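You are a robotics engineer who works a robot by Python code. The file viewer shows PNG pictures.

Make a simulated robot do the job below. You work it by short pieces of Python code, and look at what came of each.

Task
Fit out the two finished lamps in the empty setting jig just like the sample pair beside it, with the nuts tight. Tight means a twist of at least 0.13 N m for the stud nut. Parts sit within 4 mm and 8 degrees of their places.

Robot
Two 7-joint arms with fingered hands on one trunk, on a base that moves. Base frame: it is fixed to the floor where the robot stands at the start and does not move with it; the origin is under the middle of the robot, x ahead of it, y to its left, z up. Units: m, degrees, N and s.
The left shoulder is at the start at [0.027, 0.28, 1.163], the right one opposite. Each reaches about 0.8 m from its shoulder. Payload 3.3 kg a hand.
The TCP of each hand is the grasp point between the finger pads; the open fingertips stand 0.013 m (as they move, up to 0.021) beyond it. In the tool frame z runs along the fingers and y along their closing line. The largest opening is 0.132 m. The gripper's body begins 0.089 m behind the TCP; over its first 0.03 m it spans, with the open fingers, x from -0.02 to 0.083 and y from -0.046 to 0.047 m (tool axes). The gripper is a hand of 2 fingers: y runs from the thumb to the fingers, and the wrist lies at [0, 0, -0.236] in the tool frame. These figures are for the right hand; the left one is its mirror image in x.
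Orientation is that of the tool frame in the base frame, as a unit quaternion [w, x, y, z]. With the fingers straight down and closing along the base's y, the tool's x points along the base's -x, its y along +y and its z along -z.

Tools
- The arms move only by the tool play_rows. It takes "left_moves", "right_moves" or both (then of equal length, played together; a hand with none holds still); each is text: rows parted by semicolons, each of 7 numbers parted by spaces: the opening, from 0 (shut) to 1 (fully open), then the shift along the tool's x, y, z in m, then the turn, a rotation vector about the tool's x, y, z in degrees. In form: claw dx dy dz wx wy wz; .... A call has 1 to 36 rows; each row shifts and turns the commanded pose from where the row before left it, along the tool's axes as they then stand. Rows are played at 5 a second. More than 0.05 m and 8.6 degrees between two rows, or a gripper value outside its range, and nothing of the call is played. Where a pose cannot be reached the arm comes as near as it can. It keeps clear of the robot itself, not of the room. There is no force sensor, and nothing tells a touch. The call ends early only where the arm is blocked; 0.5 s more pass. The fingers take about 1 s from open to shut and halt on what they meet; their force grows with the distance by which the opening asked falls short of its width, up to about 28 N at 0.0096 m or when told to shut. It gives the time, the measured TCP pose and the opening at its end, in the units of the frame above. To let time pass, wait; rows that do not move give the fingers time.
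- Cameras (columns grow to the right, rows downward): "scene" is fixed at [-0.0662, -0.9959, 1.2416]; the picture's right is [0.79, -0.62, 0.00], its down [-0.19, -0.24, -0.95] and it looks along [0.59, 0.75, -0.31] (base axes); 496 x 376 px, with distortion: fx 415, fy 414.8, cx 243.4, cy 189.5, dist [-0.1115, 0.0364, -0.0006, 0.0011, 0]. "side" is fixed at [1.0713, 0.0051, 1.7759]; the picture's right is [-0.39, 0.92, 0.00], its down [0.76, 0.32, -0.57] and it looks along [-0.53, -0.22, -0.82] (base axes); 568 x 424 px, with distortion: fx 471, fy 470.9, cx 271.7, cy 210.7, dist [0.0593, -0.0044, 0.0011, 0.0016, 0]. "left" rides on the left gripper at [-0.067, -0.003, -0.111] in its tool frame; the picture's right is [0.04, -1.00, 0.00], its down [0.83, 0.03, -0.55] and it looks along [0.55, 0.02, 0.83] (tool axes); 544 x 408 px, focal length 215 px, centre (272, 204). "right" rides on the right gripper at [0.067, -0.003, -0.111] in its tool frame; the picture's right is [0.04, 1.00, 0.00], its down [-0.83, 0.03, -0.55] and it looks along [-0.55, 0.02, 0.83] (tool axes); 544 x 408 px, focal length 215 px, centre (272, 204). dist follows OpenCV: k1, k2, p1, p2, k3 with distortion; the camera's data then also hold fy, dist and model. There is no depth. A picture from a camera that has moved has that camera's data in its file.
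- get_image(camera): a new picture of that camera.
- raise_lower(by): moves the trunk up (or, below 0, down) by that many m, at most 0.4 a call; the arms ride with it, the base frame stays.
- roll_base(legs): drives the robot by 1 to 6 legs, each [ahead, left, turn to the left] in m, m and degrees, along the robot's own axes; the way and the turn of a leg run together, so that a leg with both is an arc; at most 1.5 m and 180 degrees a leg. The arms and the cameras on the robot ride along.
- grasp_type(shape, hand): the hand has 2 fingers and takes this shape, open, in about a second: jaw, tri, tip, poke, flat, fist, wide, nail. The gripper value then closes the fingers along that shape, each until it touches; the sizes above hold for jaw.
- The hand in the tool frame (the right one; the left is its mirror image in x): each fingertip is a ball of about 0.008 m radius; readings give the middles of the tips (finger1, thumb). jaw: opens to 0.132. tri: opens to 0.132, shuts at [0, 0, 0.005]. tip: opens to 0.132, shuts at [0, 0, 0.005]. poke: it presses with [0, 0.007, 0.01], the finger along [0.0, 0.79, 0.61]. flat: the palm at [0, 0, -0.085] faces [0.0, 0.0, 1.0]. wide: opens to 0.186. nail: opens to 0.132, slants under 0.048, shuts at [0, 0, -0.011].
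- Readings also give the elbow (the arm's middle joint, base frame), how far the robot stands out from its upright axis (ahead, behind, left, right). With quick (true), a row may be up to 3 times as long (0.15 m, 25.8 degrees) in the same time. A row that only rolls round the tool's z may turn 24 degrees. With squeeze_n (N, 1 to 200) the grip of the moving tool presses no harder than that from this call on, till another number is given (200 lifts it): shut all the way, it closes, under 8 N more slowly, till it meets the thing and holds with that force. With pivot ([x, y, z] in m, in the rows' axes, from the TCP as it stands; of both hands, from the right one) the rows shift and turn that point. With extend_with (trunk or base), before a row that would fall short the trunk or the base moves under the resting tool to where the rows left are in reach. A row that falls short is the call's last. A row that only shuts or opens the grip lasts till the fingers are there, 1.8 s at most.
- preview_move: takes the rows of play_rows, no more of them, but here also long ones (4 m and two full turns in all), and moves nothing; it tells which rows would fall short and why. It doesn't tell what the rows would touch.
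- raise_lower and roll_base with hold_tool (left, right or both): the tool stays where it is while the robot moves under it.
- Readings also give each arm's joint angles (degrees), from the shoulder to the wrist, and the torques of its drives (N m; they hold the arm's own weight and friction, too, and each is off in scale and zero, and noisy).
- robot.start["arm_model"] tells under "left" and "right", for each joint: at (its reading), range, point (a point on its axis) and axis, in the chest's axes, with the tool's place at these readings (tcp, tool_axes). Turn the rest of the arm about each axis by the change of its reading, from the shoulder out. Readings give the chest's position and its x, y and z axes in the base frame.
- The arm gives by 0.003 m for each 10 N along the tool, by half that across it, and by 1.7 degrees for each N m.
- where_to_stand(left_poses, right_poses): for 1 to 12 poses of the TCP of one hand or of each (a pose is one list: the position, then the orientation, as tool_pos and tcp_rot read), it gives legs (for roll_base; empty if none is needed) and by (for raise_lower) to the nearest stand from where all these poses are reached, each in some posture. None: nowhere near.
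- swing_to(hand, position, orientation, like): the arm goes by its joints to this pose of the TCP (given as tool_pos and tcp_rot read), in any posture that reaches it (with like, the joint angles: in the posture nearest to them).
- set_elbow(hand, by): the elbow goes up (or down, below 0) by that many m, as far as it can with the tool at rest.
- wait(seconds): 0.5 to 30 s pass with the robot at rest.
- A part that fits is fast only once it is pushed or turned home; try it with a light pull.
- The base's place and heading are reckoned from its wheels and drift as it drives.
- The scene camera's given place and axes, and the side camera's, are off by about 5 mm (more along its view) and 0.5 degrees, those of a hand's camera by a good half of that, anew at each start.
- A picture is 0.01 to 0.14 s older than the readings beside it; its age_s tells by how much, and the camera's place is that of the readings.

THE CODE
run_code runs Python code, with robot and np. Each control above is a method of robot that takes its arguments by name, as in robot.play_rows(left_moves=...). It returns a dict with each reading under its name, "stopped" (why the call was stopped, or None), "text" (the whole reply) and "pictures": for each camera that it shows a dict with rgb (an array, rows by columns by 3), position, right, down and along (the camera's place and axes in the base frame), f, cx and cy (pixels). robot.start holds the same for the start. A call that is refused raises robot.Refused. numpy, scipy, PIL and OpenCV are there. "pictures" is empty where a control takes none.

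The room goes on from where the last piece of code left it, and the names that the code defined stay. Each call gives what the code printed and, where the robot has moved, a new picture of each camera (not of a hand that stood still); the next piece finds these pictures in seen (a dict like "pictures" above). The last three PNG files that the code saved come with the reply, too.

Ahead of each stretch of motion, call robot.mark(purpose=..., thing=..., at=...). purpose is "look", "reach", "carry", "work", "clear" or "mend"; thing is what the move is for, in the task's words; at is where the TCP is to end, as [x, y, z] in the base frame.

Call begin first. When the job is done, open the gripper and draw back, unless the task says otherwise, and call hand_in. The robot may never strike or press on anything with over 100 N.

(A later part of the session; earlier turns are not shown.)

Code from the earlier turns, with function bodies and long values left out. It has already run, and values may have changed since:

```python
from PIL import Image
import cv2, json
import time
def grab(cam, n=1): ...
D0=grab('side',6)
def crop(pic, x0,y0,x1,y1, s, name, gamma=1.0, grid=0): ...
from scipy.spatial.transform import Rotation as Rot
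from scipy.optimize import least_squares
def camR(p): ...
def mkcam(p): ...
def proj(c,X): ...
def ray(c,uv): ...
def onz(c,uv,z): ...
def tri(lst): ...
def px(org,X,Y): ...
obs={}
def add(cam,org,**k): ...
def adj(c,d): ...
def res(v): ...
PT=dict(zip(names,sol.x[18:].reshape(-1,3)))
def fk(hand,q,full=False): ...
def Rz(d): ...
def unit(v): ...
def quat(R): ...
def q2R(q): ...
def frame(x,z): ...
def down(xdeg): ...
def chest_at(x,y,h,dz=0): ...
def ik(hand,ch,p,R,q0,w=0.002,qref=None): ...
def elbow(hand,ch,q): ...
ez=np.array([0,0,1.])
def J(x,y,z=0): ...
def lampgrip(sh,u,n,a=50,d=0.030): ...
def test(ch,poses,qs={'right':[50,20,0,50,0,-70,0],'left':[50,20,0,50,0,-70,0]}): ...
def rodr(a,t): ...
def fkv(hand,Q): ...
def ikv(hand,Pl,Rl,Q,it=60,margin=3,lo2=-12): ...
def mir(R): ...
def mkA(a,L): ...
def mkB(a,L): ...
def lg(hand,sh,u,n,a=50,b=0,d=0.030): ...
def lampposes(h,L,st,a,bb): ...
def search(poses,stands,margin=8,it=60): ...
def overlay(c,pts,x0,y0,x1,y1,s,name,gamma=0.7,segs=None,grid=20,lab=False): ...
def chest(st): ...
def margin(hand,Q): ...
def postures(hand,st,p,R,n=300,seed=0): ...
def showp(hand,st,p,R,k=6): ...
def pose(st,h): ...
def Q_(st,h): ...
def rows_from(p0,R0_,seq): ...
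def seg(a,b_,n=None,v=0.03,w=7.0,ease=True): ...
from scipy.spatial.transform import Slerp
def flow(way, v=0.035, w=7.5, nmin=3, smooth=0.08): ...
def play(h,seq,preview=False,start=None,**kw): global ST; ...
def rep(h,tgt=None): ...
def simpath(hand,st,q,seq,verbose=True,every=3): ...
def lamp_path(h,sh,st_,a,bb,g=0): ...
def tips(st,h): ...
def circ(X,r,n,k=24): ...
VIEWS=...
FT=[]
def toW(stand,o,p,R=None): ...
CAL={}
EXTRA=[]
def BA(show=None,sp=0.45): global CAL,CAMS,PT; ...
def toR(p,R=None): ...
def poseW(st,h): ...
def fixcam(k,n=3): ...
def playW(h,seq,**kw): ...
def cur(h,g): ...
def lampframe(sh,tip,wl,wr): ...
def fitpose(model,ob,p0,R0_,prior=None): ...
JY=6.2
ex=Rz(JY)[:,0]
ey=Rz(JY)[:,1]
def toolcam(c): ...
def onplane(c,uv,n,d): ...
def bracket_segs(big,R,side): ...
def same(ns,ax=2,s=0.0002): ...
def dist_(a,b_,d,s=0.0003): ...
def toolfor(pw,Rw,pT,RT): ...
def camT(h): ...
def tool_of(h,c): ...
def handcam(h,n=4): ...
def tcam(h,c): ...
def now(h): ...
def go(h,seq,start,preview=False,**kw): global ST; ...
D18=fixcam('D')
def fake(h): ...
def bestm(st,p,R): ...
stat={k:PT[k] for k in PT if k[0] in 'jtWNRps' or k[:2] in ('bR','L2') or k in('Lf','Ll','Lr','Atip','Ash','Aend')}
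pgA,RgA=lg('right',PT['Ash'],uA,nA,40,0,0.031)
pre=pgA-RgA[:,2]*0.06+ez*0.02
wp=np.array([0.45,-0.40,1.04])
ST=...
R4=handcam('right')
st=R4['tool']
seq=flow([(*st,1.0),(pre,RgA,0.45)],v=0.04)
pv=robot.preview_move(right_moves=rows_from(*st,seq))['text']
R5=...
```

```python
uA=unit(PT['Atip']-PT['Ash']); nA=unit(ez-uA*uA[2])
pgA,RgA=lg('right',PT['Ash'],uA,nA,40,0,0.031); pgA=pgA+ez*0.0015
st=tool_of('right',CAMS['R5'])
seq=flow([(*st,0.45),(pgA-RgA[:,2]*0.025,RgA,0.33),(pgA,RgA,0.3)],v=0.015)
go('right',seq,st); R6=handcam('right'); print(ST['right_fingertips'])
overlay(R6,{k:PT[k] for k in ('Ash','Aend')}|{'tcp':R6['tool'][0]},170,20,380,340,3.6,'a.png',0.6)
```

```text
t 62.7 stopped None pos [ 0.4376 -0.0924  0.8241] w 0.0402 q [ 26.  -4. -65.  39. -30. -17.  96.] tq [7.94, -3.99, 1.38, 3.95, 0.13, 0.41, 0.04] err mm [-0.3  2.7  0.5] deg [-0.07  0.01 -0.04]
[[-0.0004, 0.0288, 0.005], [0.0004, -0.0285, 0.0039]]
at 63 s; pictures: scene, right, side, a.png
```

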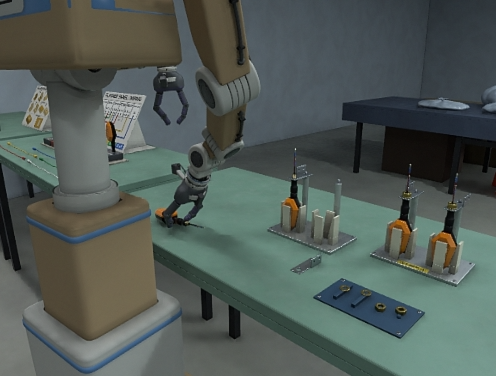

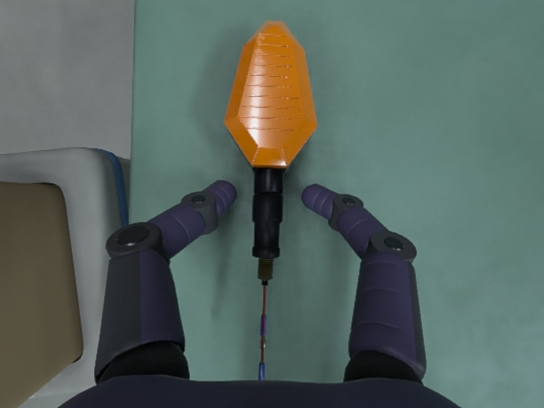

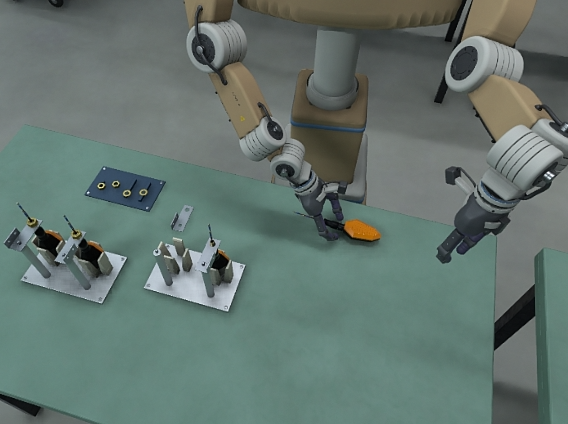

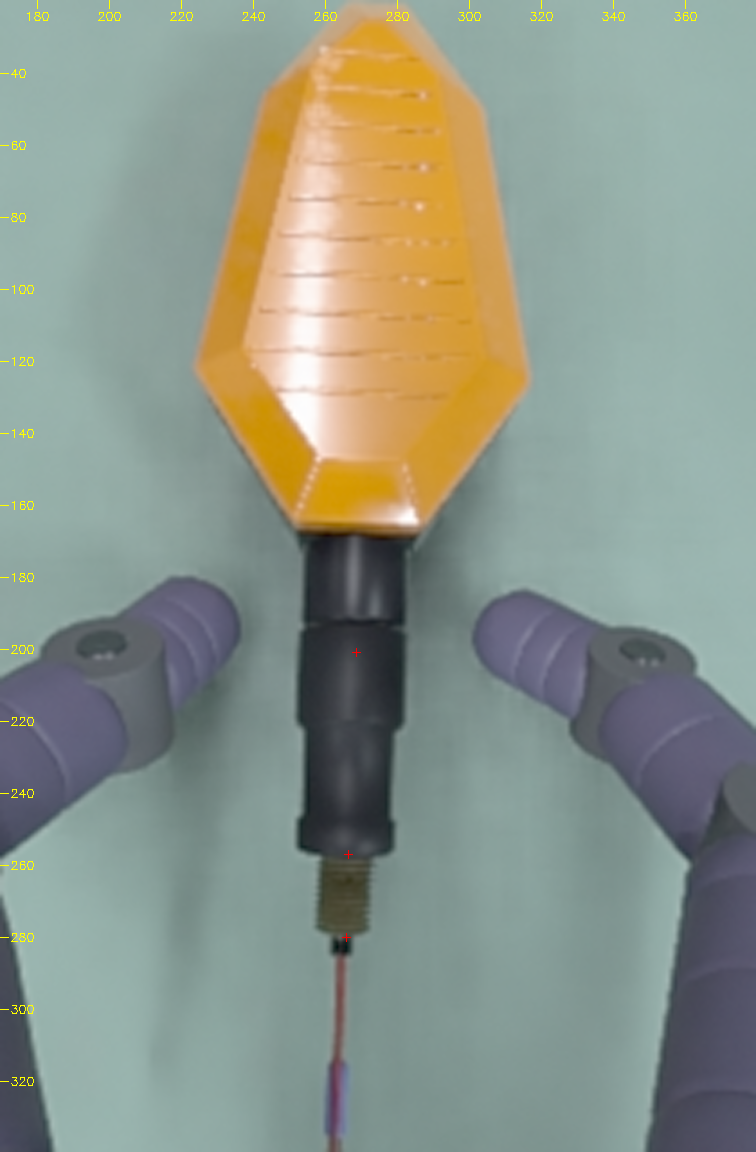

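```python
VIEWS['R6']=dict(c=R6['raw'],kind='right',stand=2); add('R6',(170,20,3.6),Ash=(345,855),Aend=(342,935))
p,R=R6['tool']
go('right',[(p,R,0)],(p,R)); print(ST['right_fingertips'])
R7=handcam('right'); p,R=R7['tool']
studR=(PT['Rl']+PT['Rr'])/2; studR=(studR+PT['postR']-ex*0.048)/2; studR[2]=PT['postR'][2]; print(studR)
pset,Rset=lg('right',studR,ez,-ex,43,0,0.034); pset=pset-ex*0.004
sl=Slerp([0,1],Rot.from_matrix([R,Rset]))
way=[(p,R,0),(p+ez*0.05,R,0),(np.array([0.50,-0.27,0.985]),sl(0.55).as_matrix(),0),(np.array([0.59,-0.385,1.005]),sl(0.93).as_matrix(),0),(pset+ez*0.092,Rset,0)]
seq=flow(way,v=0.03,w=7); print(len(seq))
tipT=R.T@(-uA*0.104); T_=np.array([a+B@tipT for a,B,g in seq]); print(T_[::2].round(3))
q=simpath('right',ST,Q_(ST,'right'),[(*toR(a,B),g) for a,B,g in seq],verbose=False)
go('right',seq,(p,R),preview=True)
```

```text
t 65.4 stopped None pos [ 0.4373 -0.0949  0.8233] w 0.0146 q [ 26.  -4. -65.  40. -30. -17.  96.] tq [8.1, -4.3, 1.72, 3.89, 0.07, 0.44, 0.08] err mm [-0.4 -2.5 -0.8] deg [ 0.04 -0.06  0.11]
[[0.0, 0.0131, 0.0036], [-0.0008, -0.0136, 0.003]]
[ 0.6724 -0.3985  0.9454]
22
[[ 0.426  0.008  0.821]
 [ 0.424  0.006  0.864]
 [ 0.418 -0.019  0.884]
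 [ 0.421 -0.067  0.897]
 [ 0.433 -0.128  0.905]
 [ 0.45  -0.189  0.907]
 [ 0.472 -0.244  0.906]
 [ 0.503 -0.302  0.905]
 [ 0.543 -0.353  0.904]
 [ 0.593 -0.384  0.902]
 [ 0.65  -0.398  0.9  ]]
worst 0.0 min margin 2.7
every row is in reach
right fingertips at the last pose, as now bent (base frame): [[0.671, -0.387, 1.001], [0.674, -0.414, 1.001]]
at 65 s; pictures: scene, right, side
```

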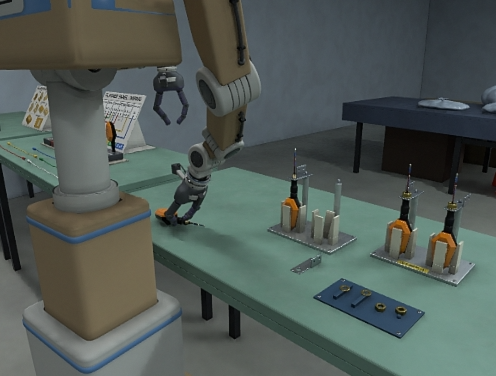

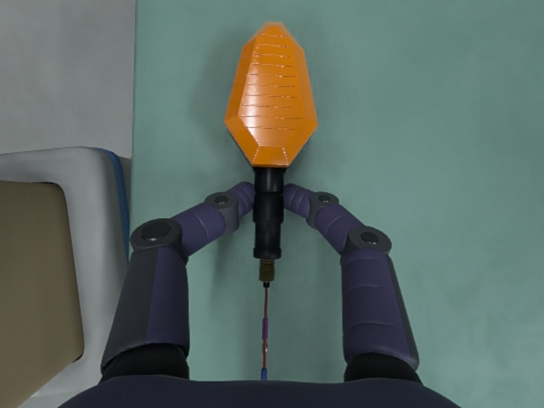

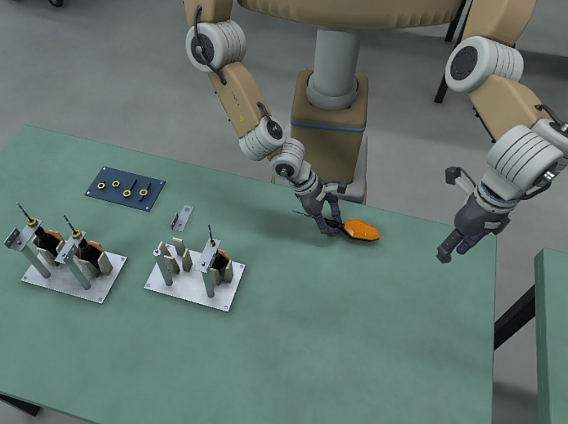

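```python
def shift(a,b_,box):
    x0,y0,x1,y1=box; g=lambda im:cv2.cvtColor(np.float32(im[y0:y1,x0:x1]),cv2.COLOR_RGB2GRAY)
    W=np.eye(2,3,dtype=np.float32); cc,W=cv2.findTransformECC(g(a['rgb']),g(b_['rgb']),W,cv2.MOTION_TRANSLATION,(3,100,1e-6)); return W[:,2],cc
print('column',shift(R6,R7,(0,130,100,380)),'lamp',shift(R6,R7,(215,10,330,160)))
print(R6['raw']['pos'],R7['raw']['pos'],R6['st']['right_tool_pos'],R7['st']['right_tool_pos'],Q_(R6['st'],'right'),Q_(R7['st'],'right'))
X=np.array([0.27,-0.14,0.72]); print(proj(R6,X),proj(R7,X)); X=PT['Ash']-uA*0.09; print(proj(R6,X),proj(R7,X))
for i in range(3): print(mkcam(grab('right'))['pos'])
```

```text
column (array([ 1.0297, -0.8256], dtype=float32), 0.9660876945920145) lamp (array([-1.4345, -1.666 ], dtype=float32), 0.9283445730855101)
[ 0.4383 -0.0979  0.9533] [ 0.4378 -0.1005  0.9525] [0.4396, -0.095, 0.8227] [0.4381, -0.0954, 0.823] [ 26.2  -4.  -65.2  39.3 -29.5 -16.6  96.1] [ 26.   -3.6 -65.2  40.1 -29.5 -17.   96.3]
[[107.0226 222.4901]] [[106.8085 220.0416]]
[[271.6633 114.2025]] [[272.9564 109.8969]]
[ 0.4378 -0.1005  0.9525]
[ 0.4378 -0.1005  0.9525]
[ 0.4378 -0.1005  0.9525]
at 65 s; pictures: none, as the robot has not moved
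```

```python
robot.mark(purpose='carry',thing='lamp',at=[float(v) for v in toR(pset)])
go('right',seq,(p,R)); print(ST['right_fingertips'])
R8=handcam('right'); S8=fixcam('S'); D8=fixcam('D')
nestp={k:PT[k] for k in ('Rl','Rr','Rb','Rf','Ll','Lr','Lf','Lb','postL','postR','pinL','pinR','j_fp','j_fm','L2end','L2tip','snutL','snutR')}
overlay(R8,nestp,100,0,480,408,3,'a.png',0.6)
ax=[studR+ez*(0.092+t) for t in (0,0.013,0.077,-0.138)]
Image.fromarray(np.hstack([overlay(S8,ax,290,100,370,250,7,None,0.6,grid=10),overlay(D8,ax,120,160,220,310,7,None,0.6,grid=10)])).save('b.png')
```

```text
t 70.3 stopped None pos [ 0.6668 -0.4003  1.004 ] w 0.0149 q [  82.   34. -146.  108.   -3.  -65.   52.] tq [11.66, 0.03, 2.7, 0.95, 0.62, -0.46, -0.02] err mm [-1.6 -1.4  0.6] deg [ 0.04  0.21 -0.05]
[[0.0, 0.0116, 0.0034], [-0.0008, -0.0136, 0.003]]
at 70 s; pictures: scene, right, side, a.png, b.png
```

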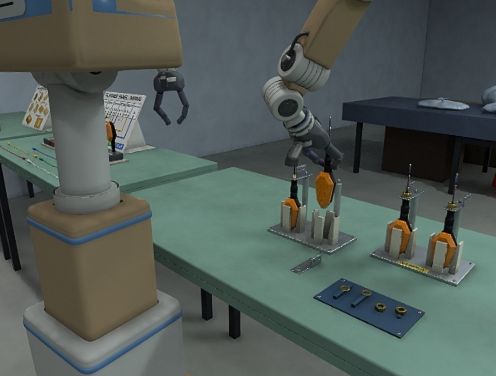

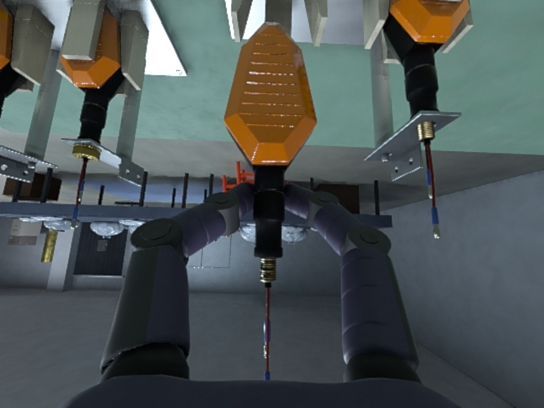

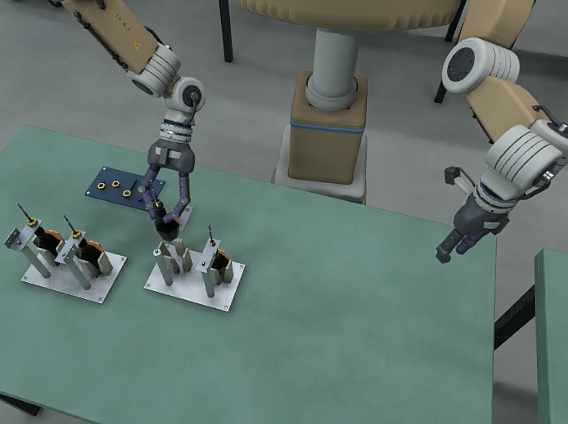

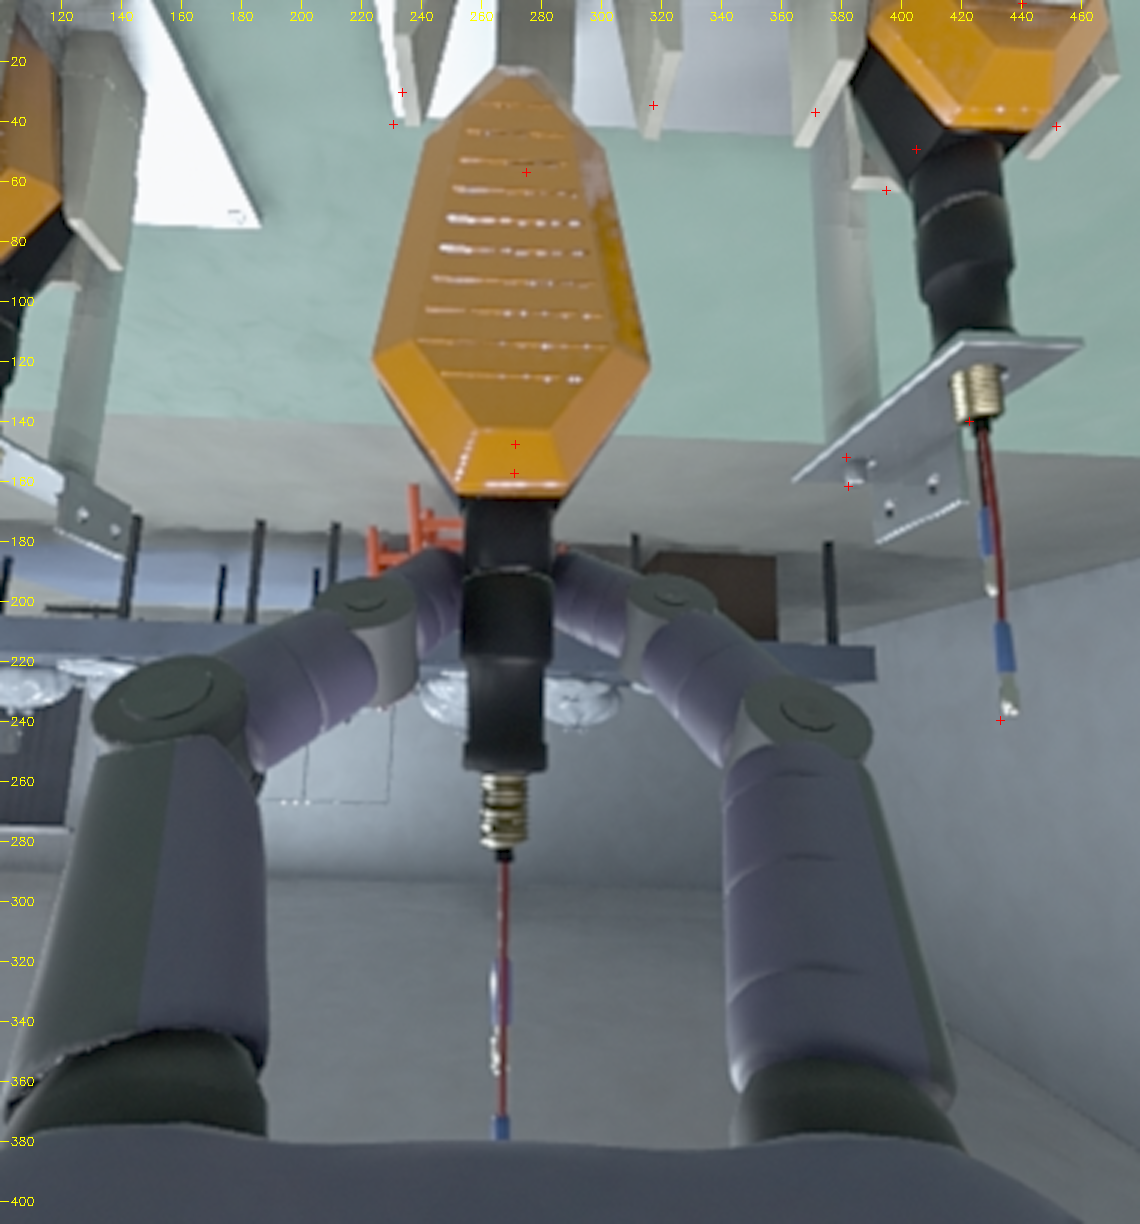

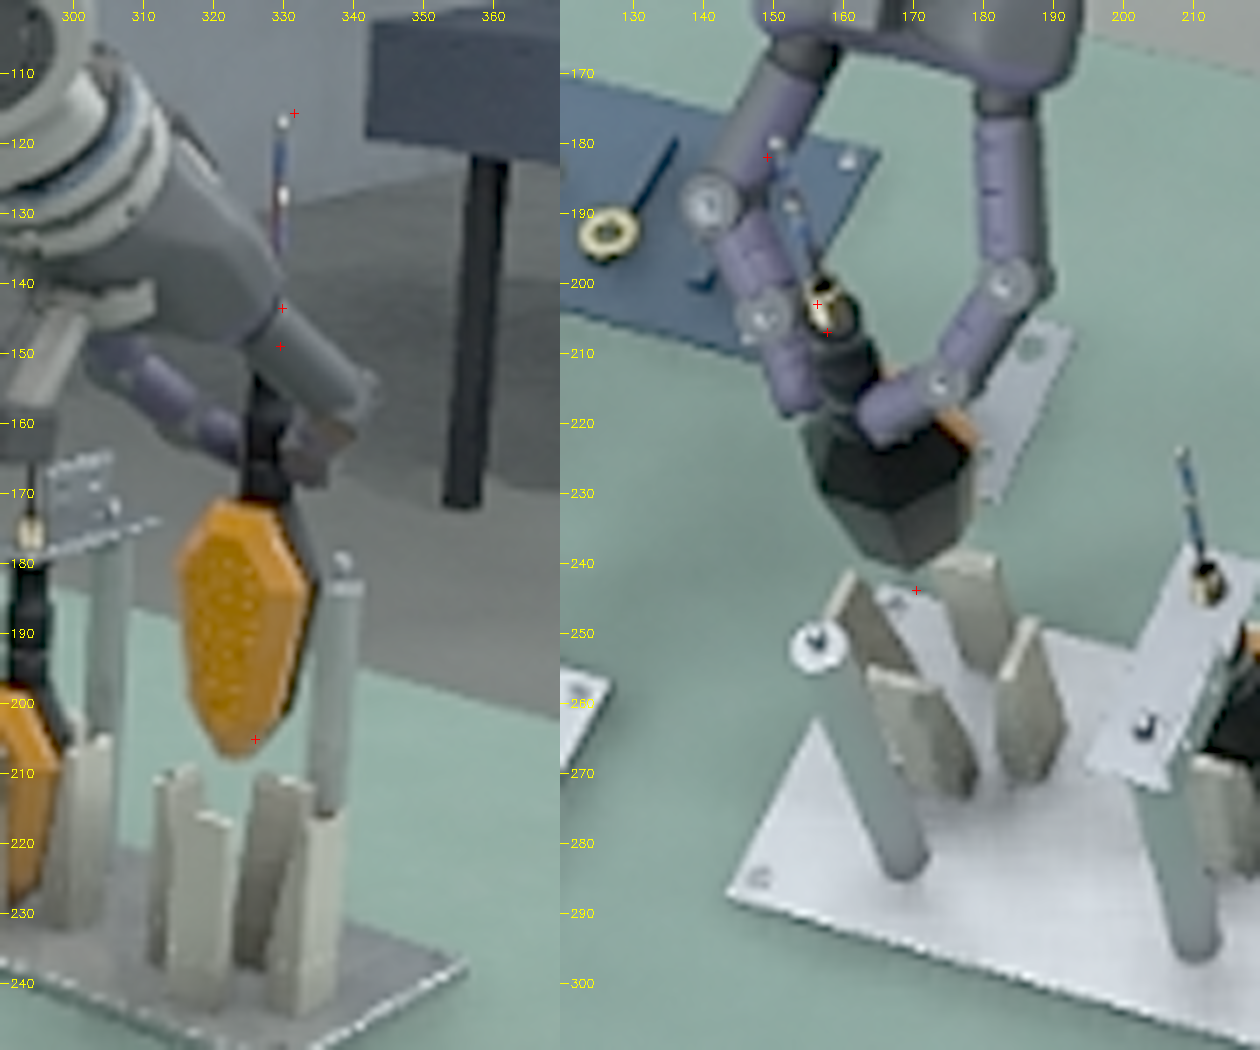

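```python
import inspect
VIEWS['R8']=dict(c=R8['raw'],kind='right',stand=2)
add('R8',(100,0,3),Rl=(662,95),Lr=(818,104),Ll=(1074,116),Rr=(408,82),pinL=(853,477),L2end=(979,415),L2tip=(1010,712),h2sh=(506,768),h2end=(504,845))
add('S',(290,100,7),h2tip=(283,117)); add('D',(120,160,7),h2tip=(216,141),h2end=(262,291))
obs.pop('h2sh')
BA(['h2tip','h2end','L2tip','L2end'])
c=CAMS['R8']; p,R=tool_of('right',c)
studR=(PT['Rl']+PT['Rr'])/2; studR=(studR+PT['postR']-ex*0.048)/2; studR[2]=PT['postR'][2]
n_=unit(np.cross(ray(c,(270.3,170)),ray(c,(267.3,375)))); print('plane',n_,'lean',np.degrees(np.arcsin(n_[2])))
tp=p+R@np.mean(ST['right_fingertips'],0)
for k,X in [('tip',PT['h2tip']),('end',PT['h2end']),('grip',tp),('tcp',p)]: print(k,(Rz(-JY)@(X-studR)*1000).round(1))
for uv in [(270.8,22),(270.3,166),(268.7,256),(268,281.7),(267.3,375)]:
    print(uv,(Rz(-JY)@(onplane(c,uv,ex,tp@ex)-studR)*1000).round(1))
```

```text
cost 97.4 n 828
S [ 7.9  0.5 -8. ] [-0.07  0.14  0.1 ]
D [-0.3 -4.1  5.1] [-0.17  0.04  0.02]
left [-1.4 -1.8 -3.1] [ 0.41  0.18 -0.08]
right [ 2.1 -3.4  0.6] [ 0.11 -0.03 -0.11]
st1 [-0.8  0.3] -0.4
st2 [-2.2  1.3] 0.1
tipoff [-1.3105]
S rms 0.24  []
D rms 0.22  []
R0 rms 0.18 [ 0.06  0.03  0.   -0.01  0.03  0.07] []
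R1 rms 0.23 [ 0.04 -0.11  0.08  0.09  0.05  0.01] []
L1 rms 0.27 [-0.04 -0.05 -0.03  0.04 -0.02 -0.02] []
R2 rms 0.21 [ 0.03 -0.06 -0.14  0.03  0.05 -0.03] []
L2 rms 0.13 [-0.    0.13  0.1  -0.16  0.01 -0.  ] []
L3 rms 0.06 [-0.08  0.15 -0.01 -0.03 -0.02 -0.01] []
L4 rms 0.12 [ 0.2  -0.31  0.04  0.04  0.03 -0.01] []
L7 rms 0.26 [-0.04 -0.46  0.    0.29  0.07 -0.05] []
L8 rms 0.28 [-0.01  0.1  -0.47  0.03 -0.07  0.06] []
L10 rms 0.26 [ 0.38 -0.07  0.28  0.02  0.07 -0.05] []
L11 rms 0.12 [ 0.3  -0.07  0.17  0.01  0.06  0.02] []
L12 rms 0.11 [ 0.11 -0.14 -0.35  0.02  0.02 -0.01] []
L15 rms 0.18 [-0.17 -0.29 -0.38 -0.   -0.    0.01] []
L16 rms 0.16 [-0.23  0.41  0.15 -0.01 -0.03  0.01] []
L18 rms 0.21 [ 0.18  0.28  0.34 -0.05  0.04 -0.01] []
R3 rms 0.19 [-0.16  0.05 -0.01 -0.02 -0.15 -0.06] []
R4 rms 0.22 [-0.01  0.15  0.01 -0.07  0.   -0.01] []
R5 rms 0.16 [-0.41 -0.58  0.09  0.11 -0.07  0.02] []
R6 rms 0.12 [ 0.08 -0.03 -0.02  0.    0.01 -0.  ] []
R8 rms 0.66 [-0.21  0.43  0.17 -0.12 -0.07 -0.04] [('pinL', [0.4, 1.2]), ('Ll', [-1.6, -0.0]), ('Lr', [1.6, -0.3])]
h2tip [ 0.6667 -0.3995  1.1132]
h2end [ 0.6688 -0.4001  1.051 ]
L2tip [ 0.6616 -0.2972  1.0229]
L2end [ 0.6614 -0.298   0.9574]
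plane [ 0.1203 -0.9926  0.0191] lean 1.0955596375270882
tip [ -5.9  -0.4 168.2]
end [ -3.9  -1.2 106.1]
grip [-2.3 -3.1 57.9]
tcp [-4.9 -2.  59.8]
(270.8, 22) [ -2.3  -5.4 -70.4]
(270.3, 166) [-2.3 -2.2 36.9]
(268.7, 256) [-2.3 -1.3 92. ]
(268, 281.7) [ -2.3  -1.2 106.4]
(267.3, 375) [ -2.3   0.1 154.3]
at 70 s; pictures: none, as the robot has not moved
```

```python
obs['Ll'].pop('R8'); obs['Lr'].pop('R8')
dR=Rot.from_rotvec(np.radians(1.1*ex+1.0*ey)).as_matrix()
p1=p+0.0023*ex+0.002*ey; R1_=dR@R
seq=flow([(p,R,0),(p1-ez*0.02,R1_,0),(p1-ez*0.0915,R1_,0)],v=0.01)
go('right',seq,(p,R))
R9=handcam('right'); S9=fixcam('S'); D9=fixcam('D')
overlay(R9,nestp|{'s':studR},100,0,480,408,3,'a.png',0.6)
ax=[studR,studR+ez*0.077]
Image.fromarray(np.hstack([overlay(S9,ax,290,120,370,270,7,None,0.6,grid=10),overlay(D9,ax,120,160,220,310,7,None,0.6,grid=10)])).save('b.png')
```

```text
t 73.1 stopped None pos [ 0.6735 -0.3978  0.9137] w 0.0146 q [  58.   33. -133.   84.   16.  -54.   30.] tq [7.01, 2.19, 0.77, 1.95, 0.04, 0.21, 0.01] err mm [3.6 1.  0.5] deg [ 0.09 -0.33  0.08]
at 73 s; pictures: scene, right, side, a.png, b.png
```

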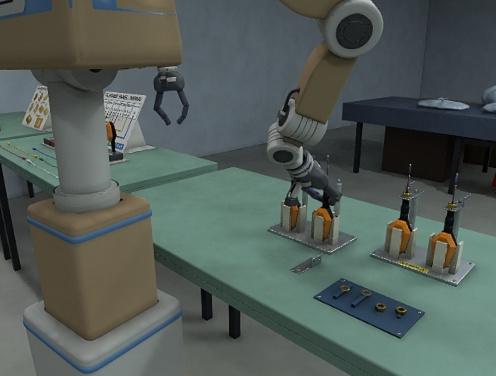

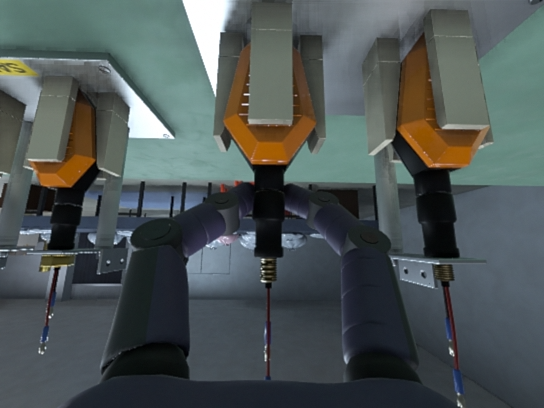

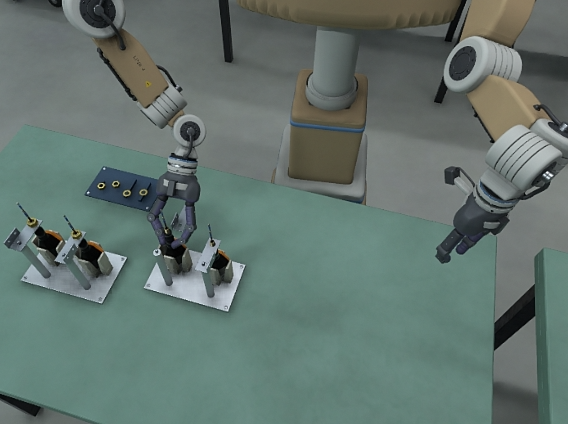

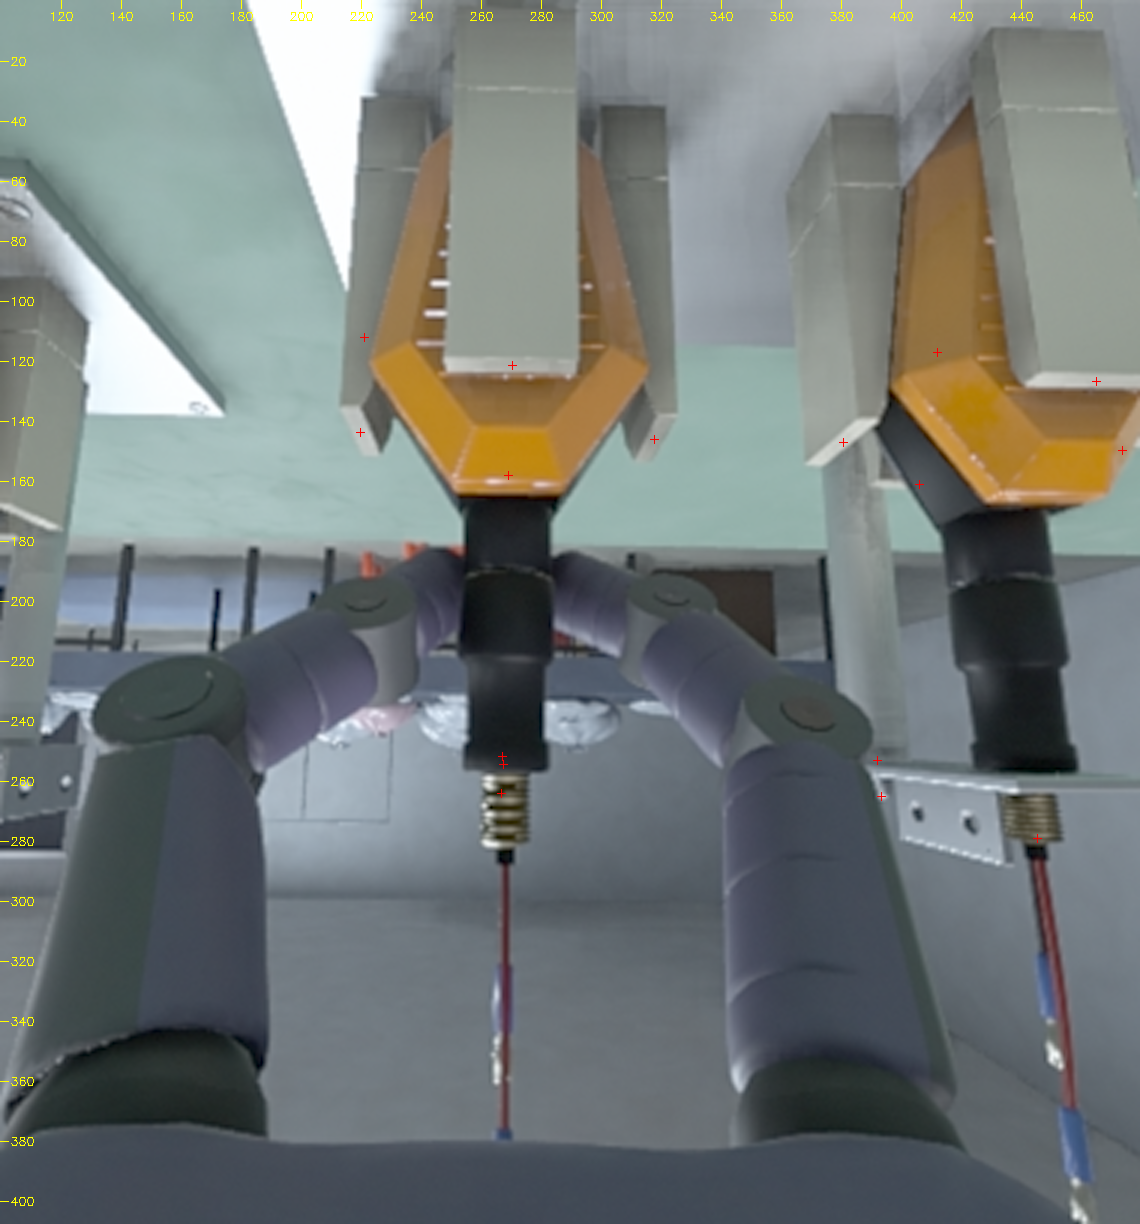

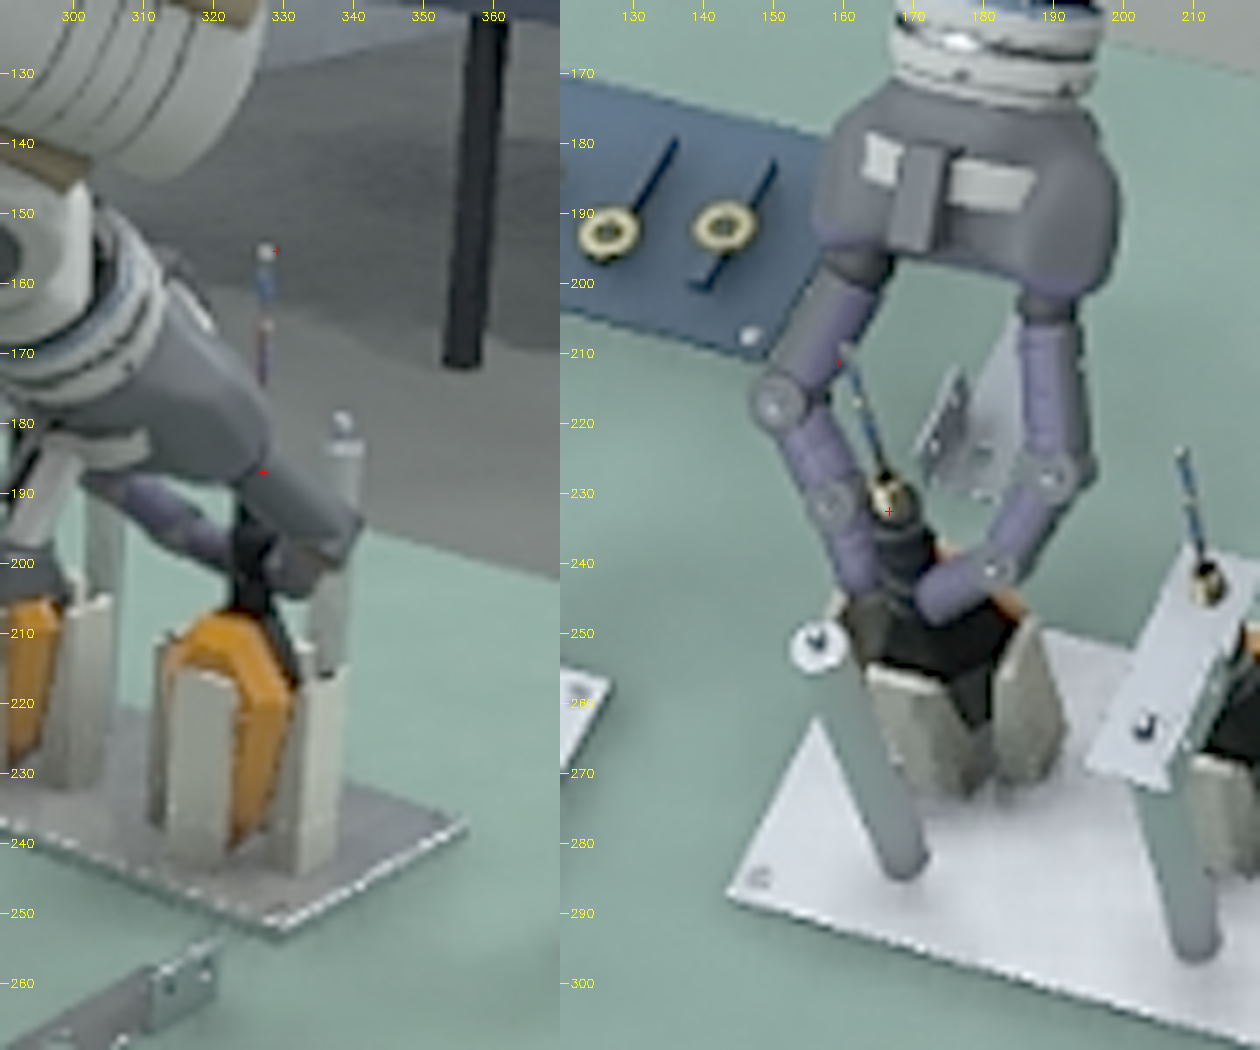

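```python
VIEWS['R9']=dict(c=R9['raw'],kind='right',stand=2)
add('R9',(100,0,3),Rf=(511,366),Rr=(362,429),Rl=(651,436),Lr=(843,442),L2end=(1034,839),pinL=(882,797))
p,R=R9['tool']
robot.mark(purpose='clear',thing='lamp',at=[float(v) for v in toR(p-R[:,2]*0.07)])
go('right',[(p,R,0.27)]+flow([(p,R,0.27),(p-R[:,2]*0.07,R,0.27)],v=0.025),(p,R))
R10=handcam('right'); S10=fixcam('S'); D10=fixcam('D')
overlay(R10,nestp|{'s':studR,'t':studR+ez*0.077},140,0,440,330,3.6,'a.png',0.6)
Image.fromarray(np.hstack([overlay(S10,ax,290,120,370,270,7,None,0.6,grid=10),overlay(D10,ax,120,160,220,310,7,None,0.6,grid=10)])).save('b.png')
```

```text
t 76.0 stopped None pos [ 0.6212 -0.4011  0.9611] w 0.0373 q [  55.   42. -130.  104.   37.  -64.    4.] tq [7.86, 2.2, 2.97, 1.99, 0.77, -0.04, 0.07] err mm [-2.1  3.1 -1. ] deg [-0.07  0.28  0.03]
at 76 s; pictures: scene, right, side, a.png, b.png
```

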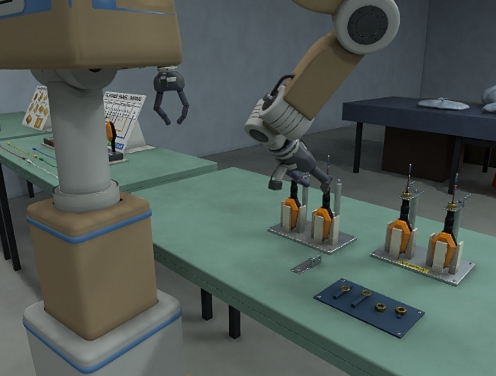

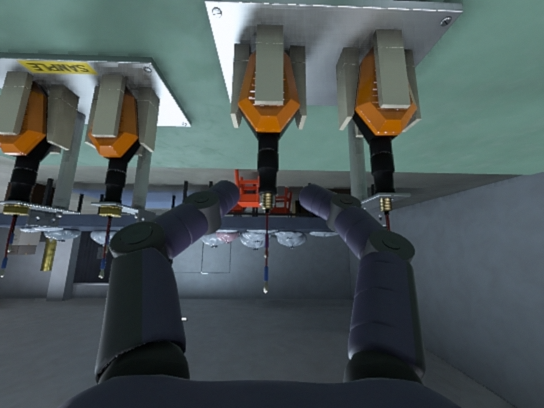

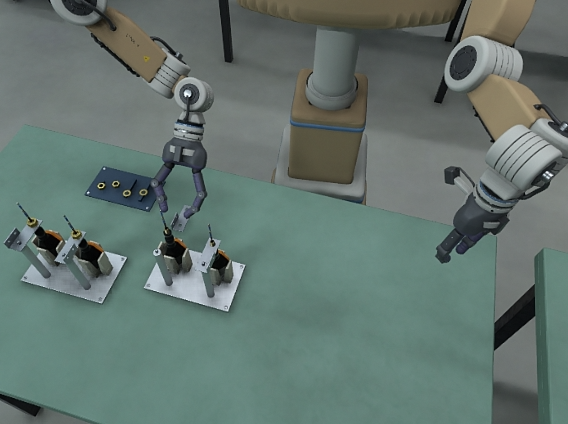

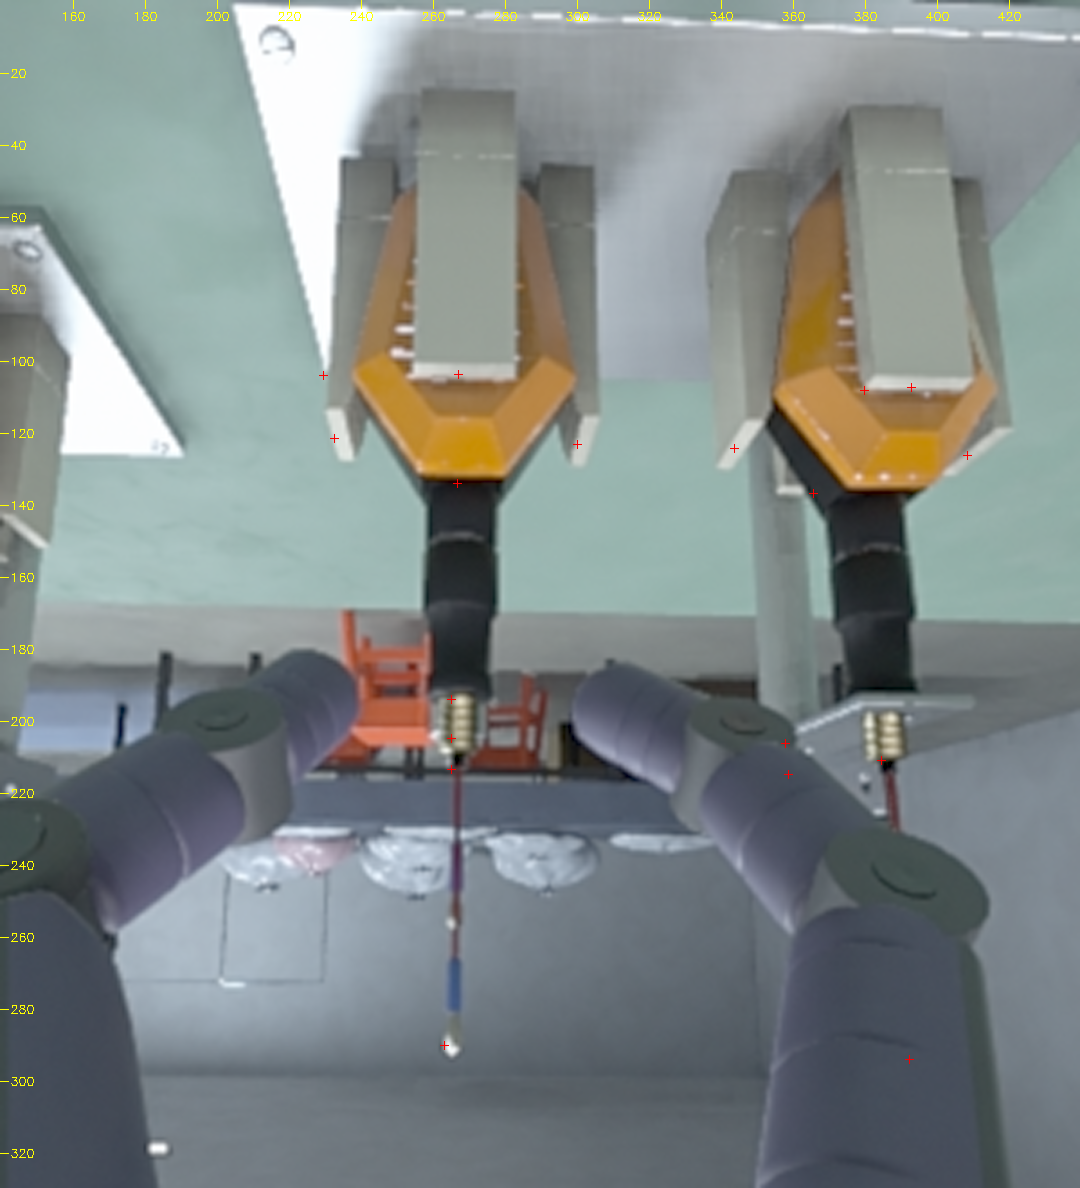

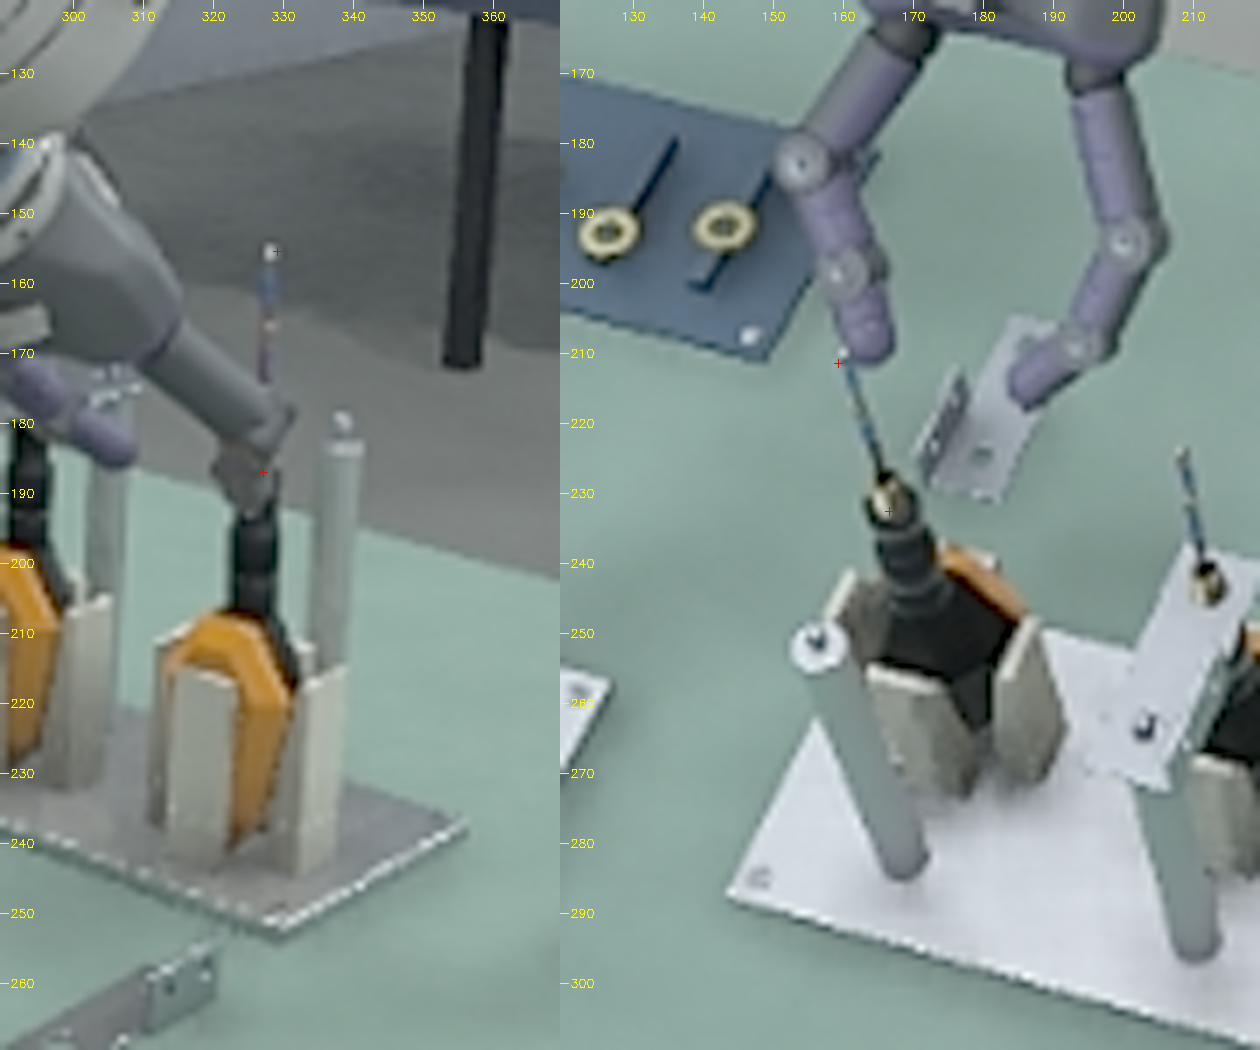

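```python
VIEWS['R10']=dict(c=R10['raw'],kind='right',stand=2)
add('R10',(140,0,3.6),Rf=(464,371),Rr=(341,434),Rl=(584,440),Lr=(740,444),Lf=(920,383),j_nm=(233,4),L2end=(886,759),Rend=(458,753),Rtip=(451,1056))
add('S',(290,120,7),Rtip=(271,246)); add('D',(120,160,7),Rtip=(283,349),Rend=(324,484))
import types
src_sig=0.0008
_BA=BA
def BA(show=None,sp=0.45,quiet=True):
    global CAL,PT,CAMS
    vs=[v for v in VIEWS if any(v in o for o in obs.values())]; hv=[v for v in vs if VIEWS[v]['kind'] in('left','right')]
    blocks=[('S',6),('D',6),('left',6),('right',6),('st1',3),('st2',3),('tipoff',1)]+[('v'+v,6) for v in hv]
    nm=[n for n in obs if len(obs[n])>1]
    idx={}; k=0
    for b_,n in blocks: idx[b_]=slice(k,k+n); k+=n
    K=k; pi={n:i for i,n in enumerate(nm)}
    x0=np.zeros(K+3*len(nm))
    for b_ in idx:
        if b_ in CAL: x0[idx[b_]]=CAL[b_]
    def getc(x,v):
        V=VIEWS[v]; c=V['c']
        if V['kind'] in('S','D'): return adj(c,x[idx[V['kind']]])
        c=adj(c,x[idx[V['kind']]]+x[idx['v'+v]])
        if V['stand']: c['pos'],c['R']=toW(V['stand'],x[idx['st%d'%V['stand']]],c['pos'],c['R'])
        return c
    for n in nm: x0[K+3*pi[n]:K+3*pi[n]+3]=PT[n] if n in PT else tri([(getc(x0,v),uv) for v,uv in obs[n].items()])[0]
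    per={v:([pi[n] for n in nm if v in obs[n]],np.array([obs[n][v] for n in nm if v in obs[n]])) for v in vs}
    rd=np.radians
    sg={'S':np.r_[.004,.004,.008,[rd(.35)]*3],'D':np.r_[.004,.004,.008,[rd(.35)]*3],'left':np.r_[.002,.002,.003,[rd(.25)]*3],'right':np.r_[.002,.002,.003,[rd(.25)]*3],'st1':np.r_[.006,.006,rd(.6)],'st2':np.r_[.008,.008,rd(1)],'tipoff':np.r_[2.0]}
    for v in hv: sg['v'+v]=np.r_[[.0008]*3,[rd(.15)]*3]
    sv=np.concatenate([sg[b_] for b_,n in blocks]); cache={}
    def cam_cached(x,v):
        V=VIEWS[v]; key=np.r_[x[idx[V['kind']]],x[idx['v'+v]] if v in hv else 0,x[idx['st%d'%V['stand']]] if V['stand'] else 0].tobytes()
        if (v,key) not in cache: cache[(v,key)]=getc(x,v)
        return cache[(v,key)]
    def f(x):
        X=x[K:].reshape(-1,3); r=[]
        for v in vs:
            if len(per[v][0]): r.append(((proj(cam_cached(x,v),X[per[v][0]])-per[v][1])/sp).ravel())
        for h,q,uv in FT:
            d=x[idx[h]]; qq=Rot.from_rotvec(d[3:]).as_matrix().T@(q-d[:3])
            r.append((214.7*qq[:2]/qq[2]+[272,204+x[idx['tipoff']][0]]-uv)/1.0)
        r.append(x[:K]/sv)
        for fn in EXTRA: r.append(np.atleast_1d(fn(lambda n:X[pi[n]])))
        return np.concatenate(r)
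    s=least_squares(f,x0,loss='soft_l1',f_scale=1.5,x_scale=np.r_[sv,np.full(3*len(nm),0.002)],max_nfev=6)
    CAL={b_:s.x[idx[b_]] for b_ in idx}; PT.update(dict(zip(nm,s.x[K:].reshape(-1,3)))); CAMS={v:getc(s.x,v) for v in vs}
    print('cost',round(s.cost,1),'n',len(s.fun),'right',(CAL['right'][:3]*1000).round(1),np.degrees(CAL['right'][3:]).round(2),'st2',(CAL['st2'][:2]*1000).round(1),np.degrees(CAL['st2'][2]).round(2))
    for v in vs:
        if len(per[v][0]):
            e=proj(CAMS[v],s.x[K:].reshape(-1,3)[per[v][0]])-per[v][1]; bad=[(nm[i],ee.round(1).tolist()) for i,ee in zip(per[v][0],e) if np.abs(ee).max()>1.1]
            if bad or not quiet or v in vs[-2:]: print(v,'rms',np.sqrt((e**2).mean()).round(2),(np.r_[CAL['v'+v][:3]*1000,np.degrees(CAL['v'+v][3:])].round(2) if v in hv else ''),bad)
    for n in (show or []): print(n,PT[n])
t0=time.time(); BA(['Rtip','Rend','L2end','L2tip','postR','pinR','bR_big','bR_small']); print(time.time()-t0)
f1=PT['bR_small']-PT['bR_big']; f1[2]=0; f1=unit(f1); f2=np.cross(ez,f1); yR=np.degrees(np.arctan2(f1[1],f1[0]))
bRg=PT['bR_big']+f1*0.035-f2*0.0142+ez*0.017
for n,pp in [('hover',bRg+ez*0.05),('up',studR+ex*0.035-ey*0.0142+ez*0.108),('set',studR+ex*0.035-ey*0.0142+ez*0.02)]: print(n); showp('right',ST,*toR(pp,down(yR+180)),7)
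st=tool_of('right',CAMS['R10'])
seq=flow([(*st,0.27),(np.array([0.575,-0.44,0.93]),Slerp([0,1],Rot.from_matrix([st[1],down(yR+180)]))(0.55).as_matrix(),0.22),(bRg+ez*0.05,down(yR+180),0.17)],v=0.03)
q=simpath('right',ST,Q_(ST,'right'),[(*toR(a,B),g) for a,B,g in seq]); go('right',seq,st,preview=True)
```

```text
cost 90.4 n 872 right [ 2.  -3.4  0.6] [ 0.11 -0.04 -0.15] st2 [-2.1  1.5] 0.04
R8 rms 0.44 [-0.08  0.58  0.1  -0.11 -0.03 -0.01] [('pinL', [0.8, 1.1])]
R9 rms 0.42 [ 0.32 -0.13 -0.01  0.02 -0.01 -0.04] []
R10 rms 0.17 [-0.83  0.28  0.17 -0.03 -0.13 -0.05] []
Rtip [ 0.6692 -0.3987  1.0238]
Rend [ 0.6715 -0.3981  0.9583]
L2end [ 0.6615 -0.2981  0.9575]
L2tip [ 0.6616 -0.2972  1.023 ]
postR [ 0.7206 -0.3933  0.9449]
pinR [ 0.7206 -0.3932  0.9543]
bR_big [ 0.525  -0.456   0.8017]
bR_small [ 0.5728 -0.4498  0.8018]
8.311984300613403
hover
    [  74.   29. -146.   79.  -25.   -4.   63.] 1.0 [ 0.52 -0.54  1.36]
    [ 44.  40. -81.  72. -56. -25.  28.] 28.0 [ 0.46 -0.6   1.28]
    [ 26.  35. -45.  69. -66. -42.  10.] 18.0 [ 0.42 -0.6   1.24]
    [  9.  15.   5.  71. -60. -74. -32.] 24.0 [ 0.34 -0.54  1.18]
    [   9.   -6.   11.   75.   45.  -80. -138.] 17.0 [ 0.32 -0.44  1.17]
    [  15.  -11.   19.   71.   60.  -73. -159.] 12.0 [ 0.34 -0.42  1.18]
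    [ 74. -10. 146.  78.  30.  -6. 113.] 1.0 [ 0.51 -0.38  1.35]
  best [  58.   39. -109.   75.  -46.  -14.   42.] 38.0 [ 0.49 -0.59  1.31]
up
    [  98.   19. -146.   65.  -42.   27.   62.] 1.0 [ 0.55 -0.49  1.47]
    [ 78.  25. -89.  46. -80.  -5.  28.] 4.0 [ 0.54 -0.51  1.4 ]
    [ 76.  24. -80.  43. -83. -12.  24.] 1.0 [ 0.54 -0.51  1.39]
    [  37.    3.    5.   71.   -1. -107.  -88.] 8.0 [ 0.45 -0.45  1.24]
    [  51.    5.   26.   43.  -83. -106.  -21.] 1.0 [ 0.5  -0.46  1.29]
    [ 77. -14.  84.  43.  82. -11. 159.] 2.0 [ 0.52 -0.37  1.39]
    [ 99.  -8. 146.  66.  40.  28. 120.] 1.0 [ 0.53 -0.39  1.47]
  best [  90.   23. -123.   58.  -62.   17.   46.] 22.0 [ 0.55 -0.5   1.44]
set
    [  82.   14. -146.   46.  -37.   29.   59.] 1.0 [ 0.54 -0.46  1.39]
    [  70.    9. -107.   15.  -65.   13.   19.] 13.0 [ 0.52 -0.43  1.35]
    [ 55.  15. -25.  23. -63. -58. -21.] 21.0 [ 0.51 -0.49  1.31]
    [  37.    1.    3.   52.   17.  -89. -103.] 24.0 [ 0.45 -0.44  1.24]
    [  46.   -4.   10.   37.   52.  -78. -138.] 19.0 [ 0.47 -0.41  1.27]
    [ 70.   1. 111.  15.  65.  13. 164.] 8.0 [ 0.52 -0.45  1.34]
    [ 82.  -3. 146.  46.  38.  28. 126.] 1.0 [ 0.53 -0.41  1.39]
  best [ 43.  11.   1.  40. -49. -80. -42.] 34.0 [ 0.48 -0.48  1.26]
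   0 [ 0.618 -0.408  0.96 ] [  50.   46. -119.  105.   29.  -62.    2.] 0.0
   3 [ 0.583 -0.434  0.939] [ 29.  52. -73. 106. -29. -55.  20.] 0.0
   6 [ 0.566 -0.459  0.894] [ 48.  46. -90.  87. -50. -31.  37.] 0.0
   8 [ 0.564 -0.467  0.869] [ 51.  40. -95.  74. -51. -19.  35.] 0.0
worst 0.0 min margin 28.2
every row is in reach
right fingertips at the last pose, as now bent (base frame): [[0.559, -0.442, 0.863], [0.566, -0.493, 0.864]]
at 76 s; pictures: scene, side
```

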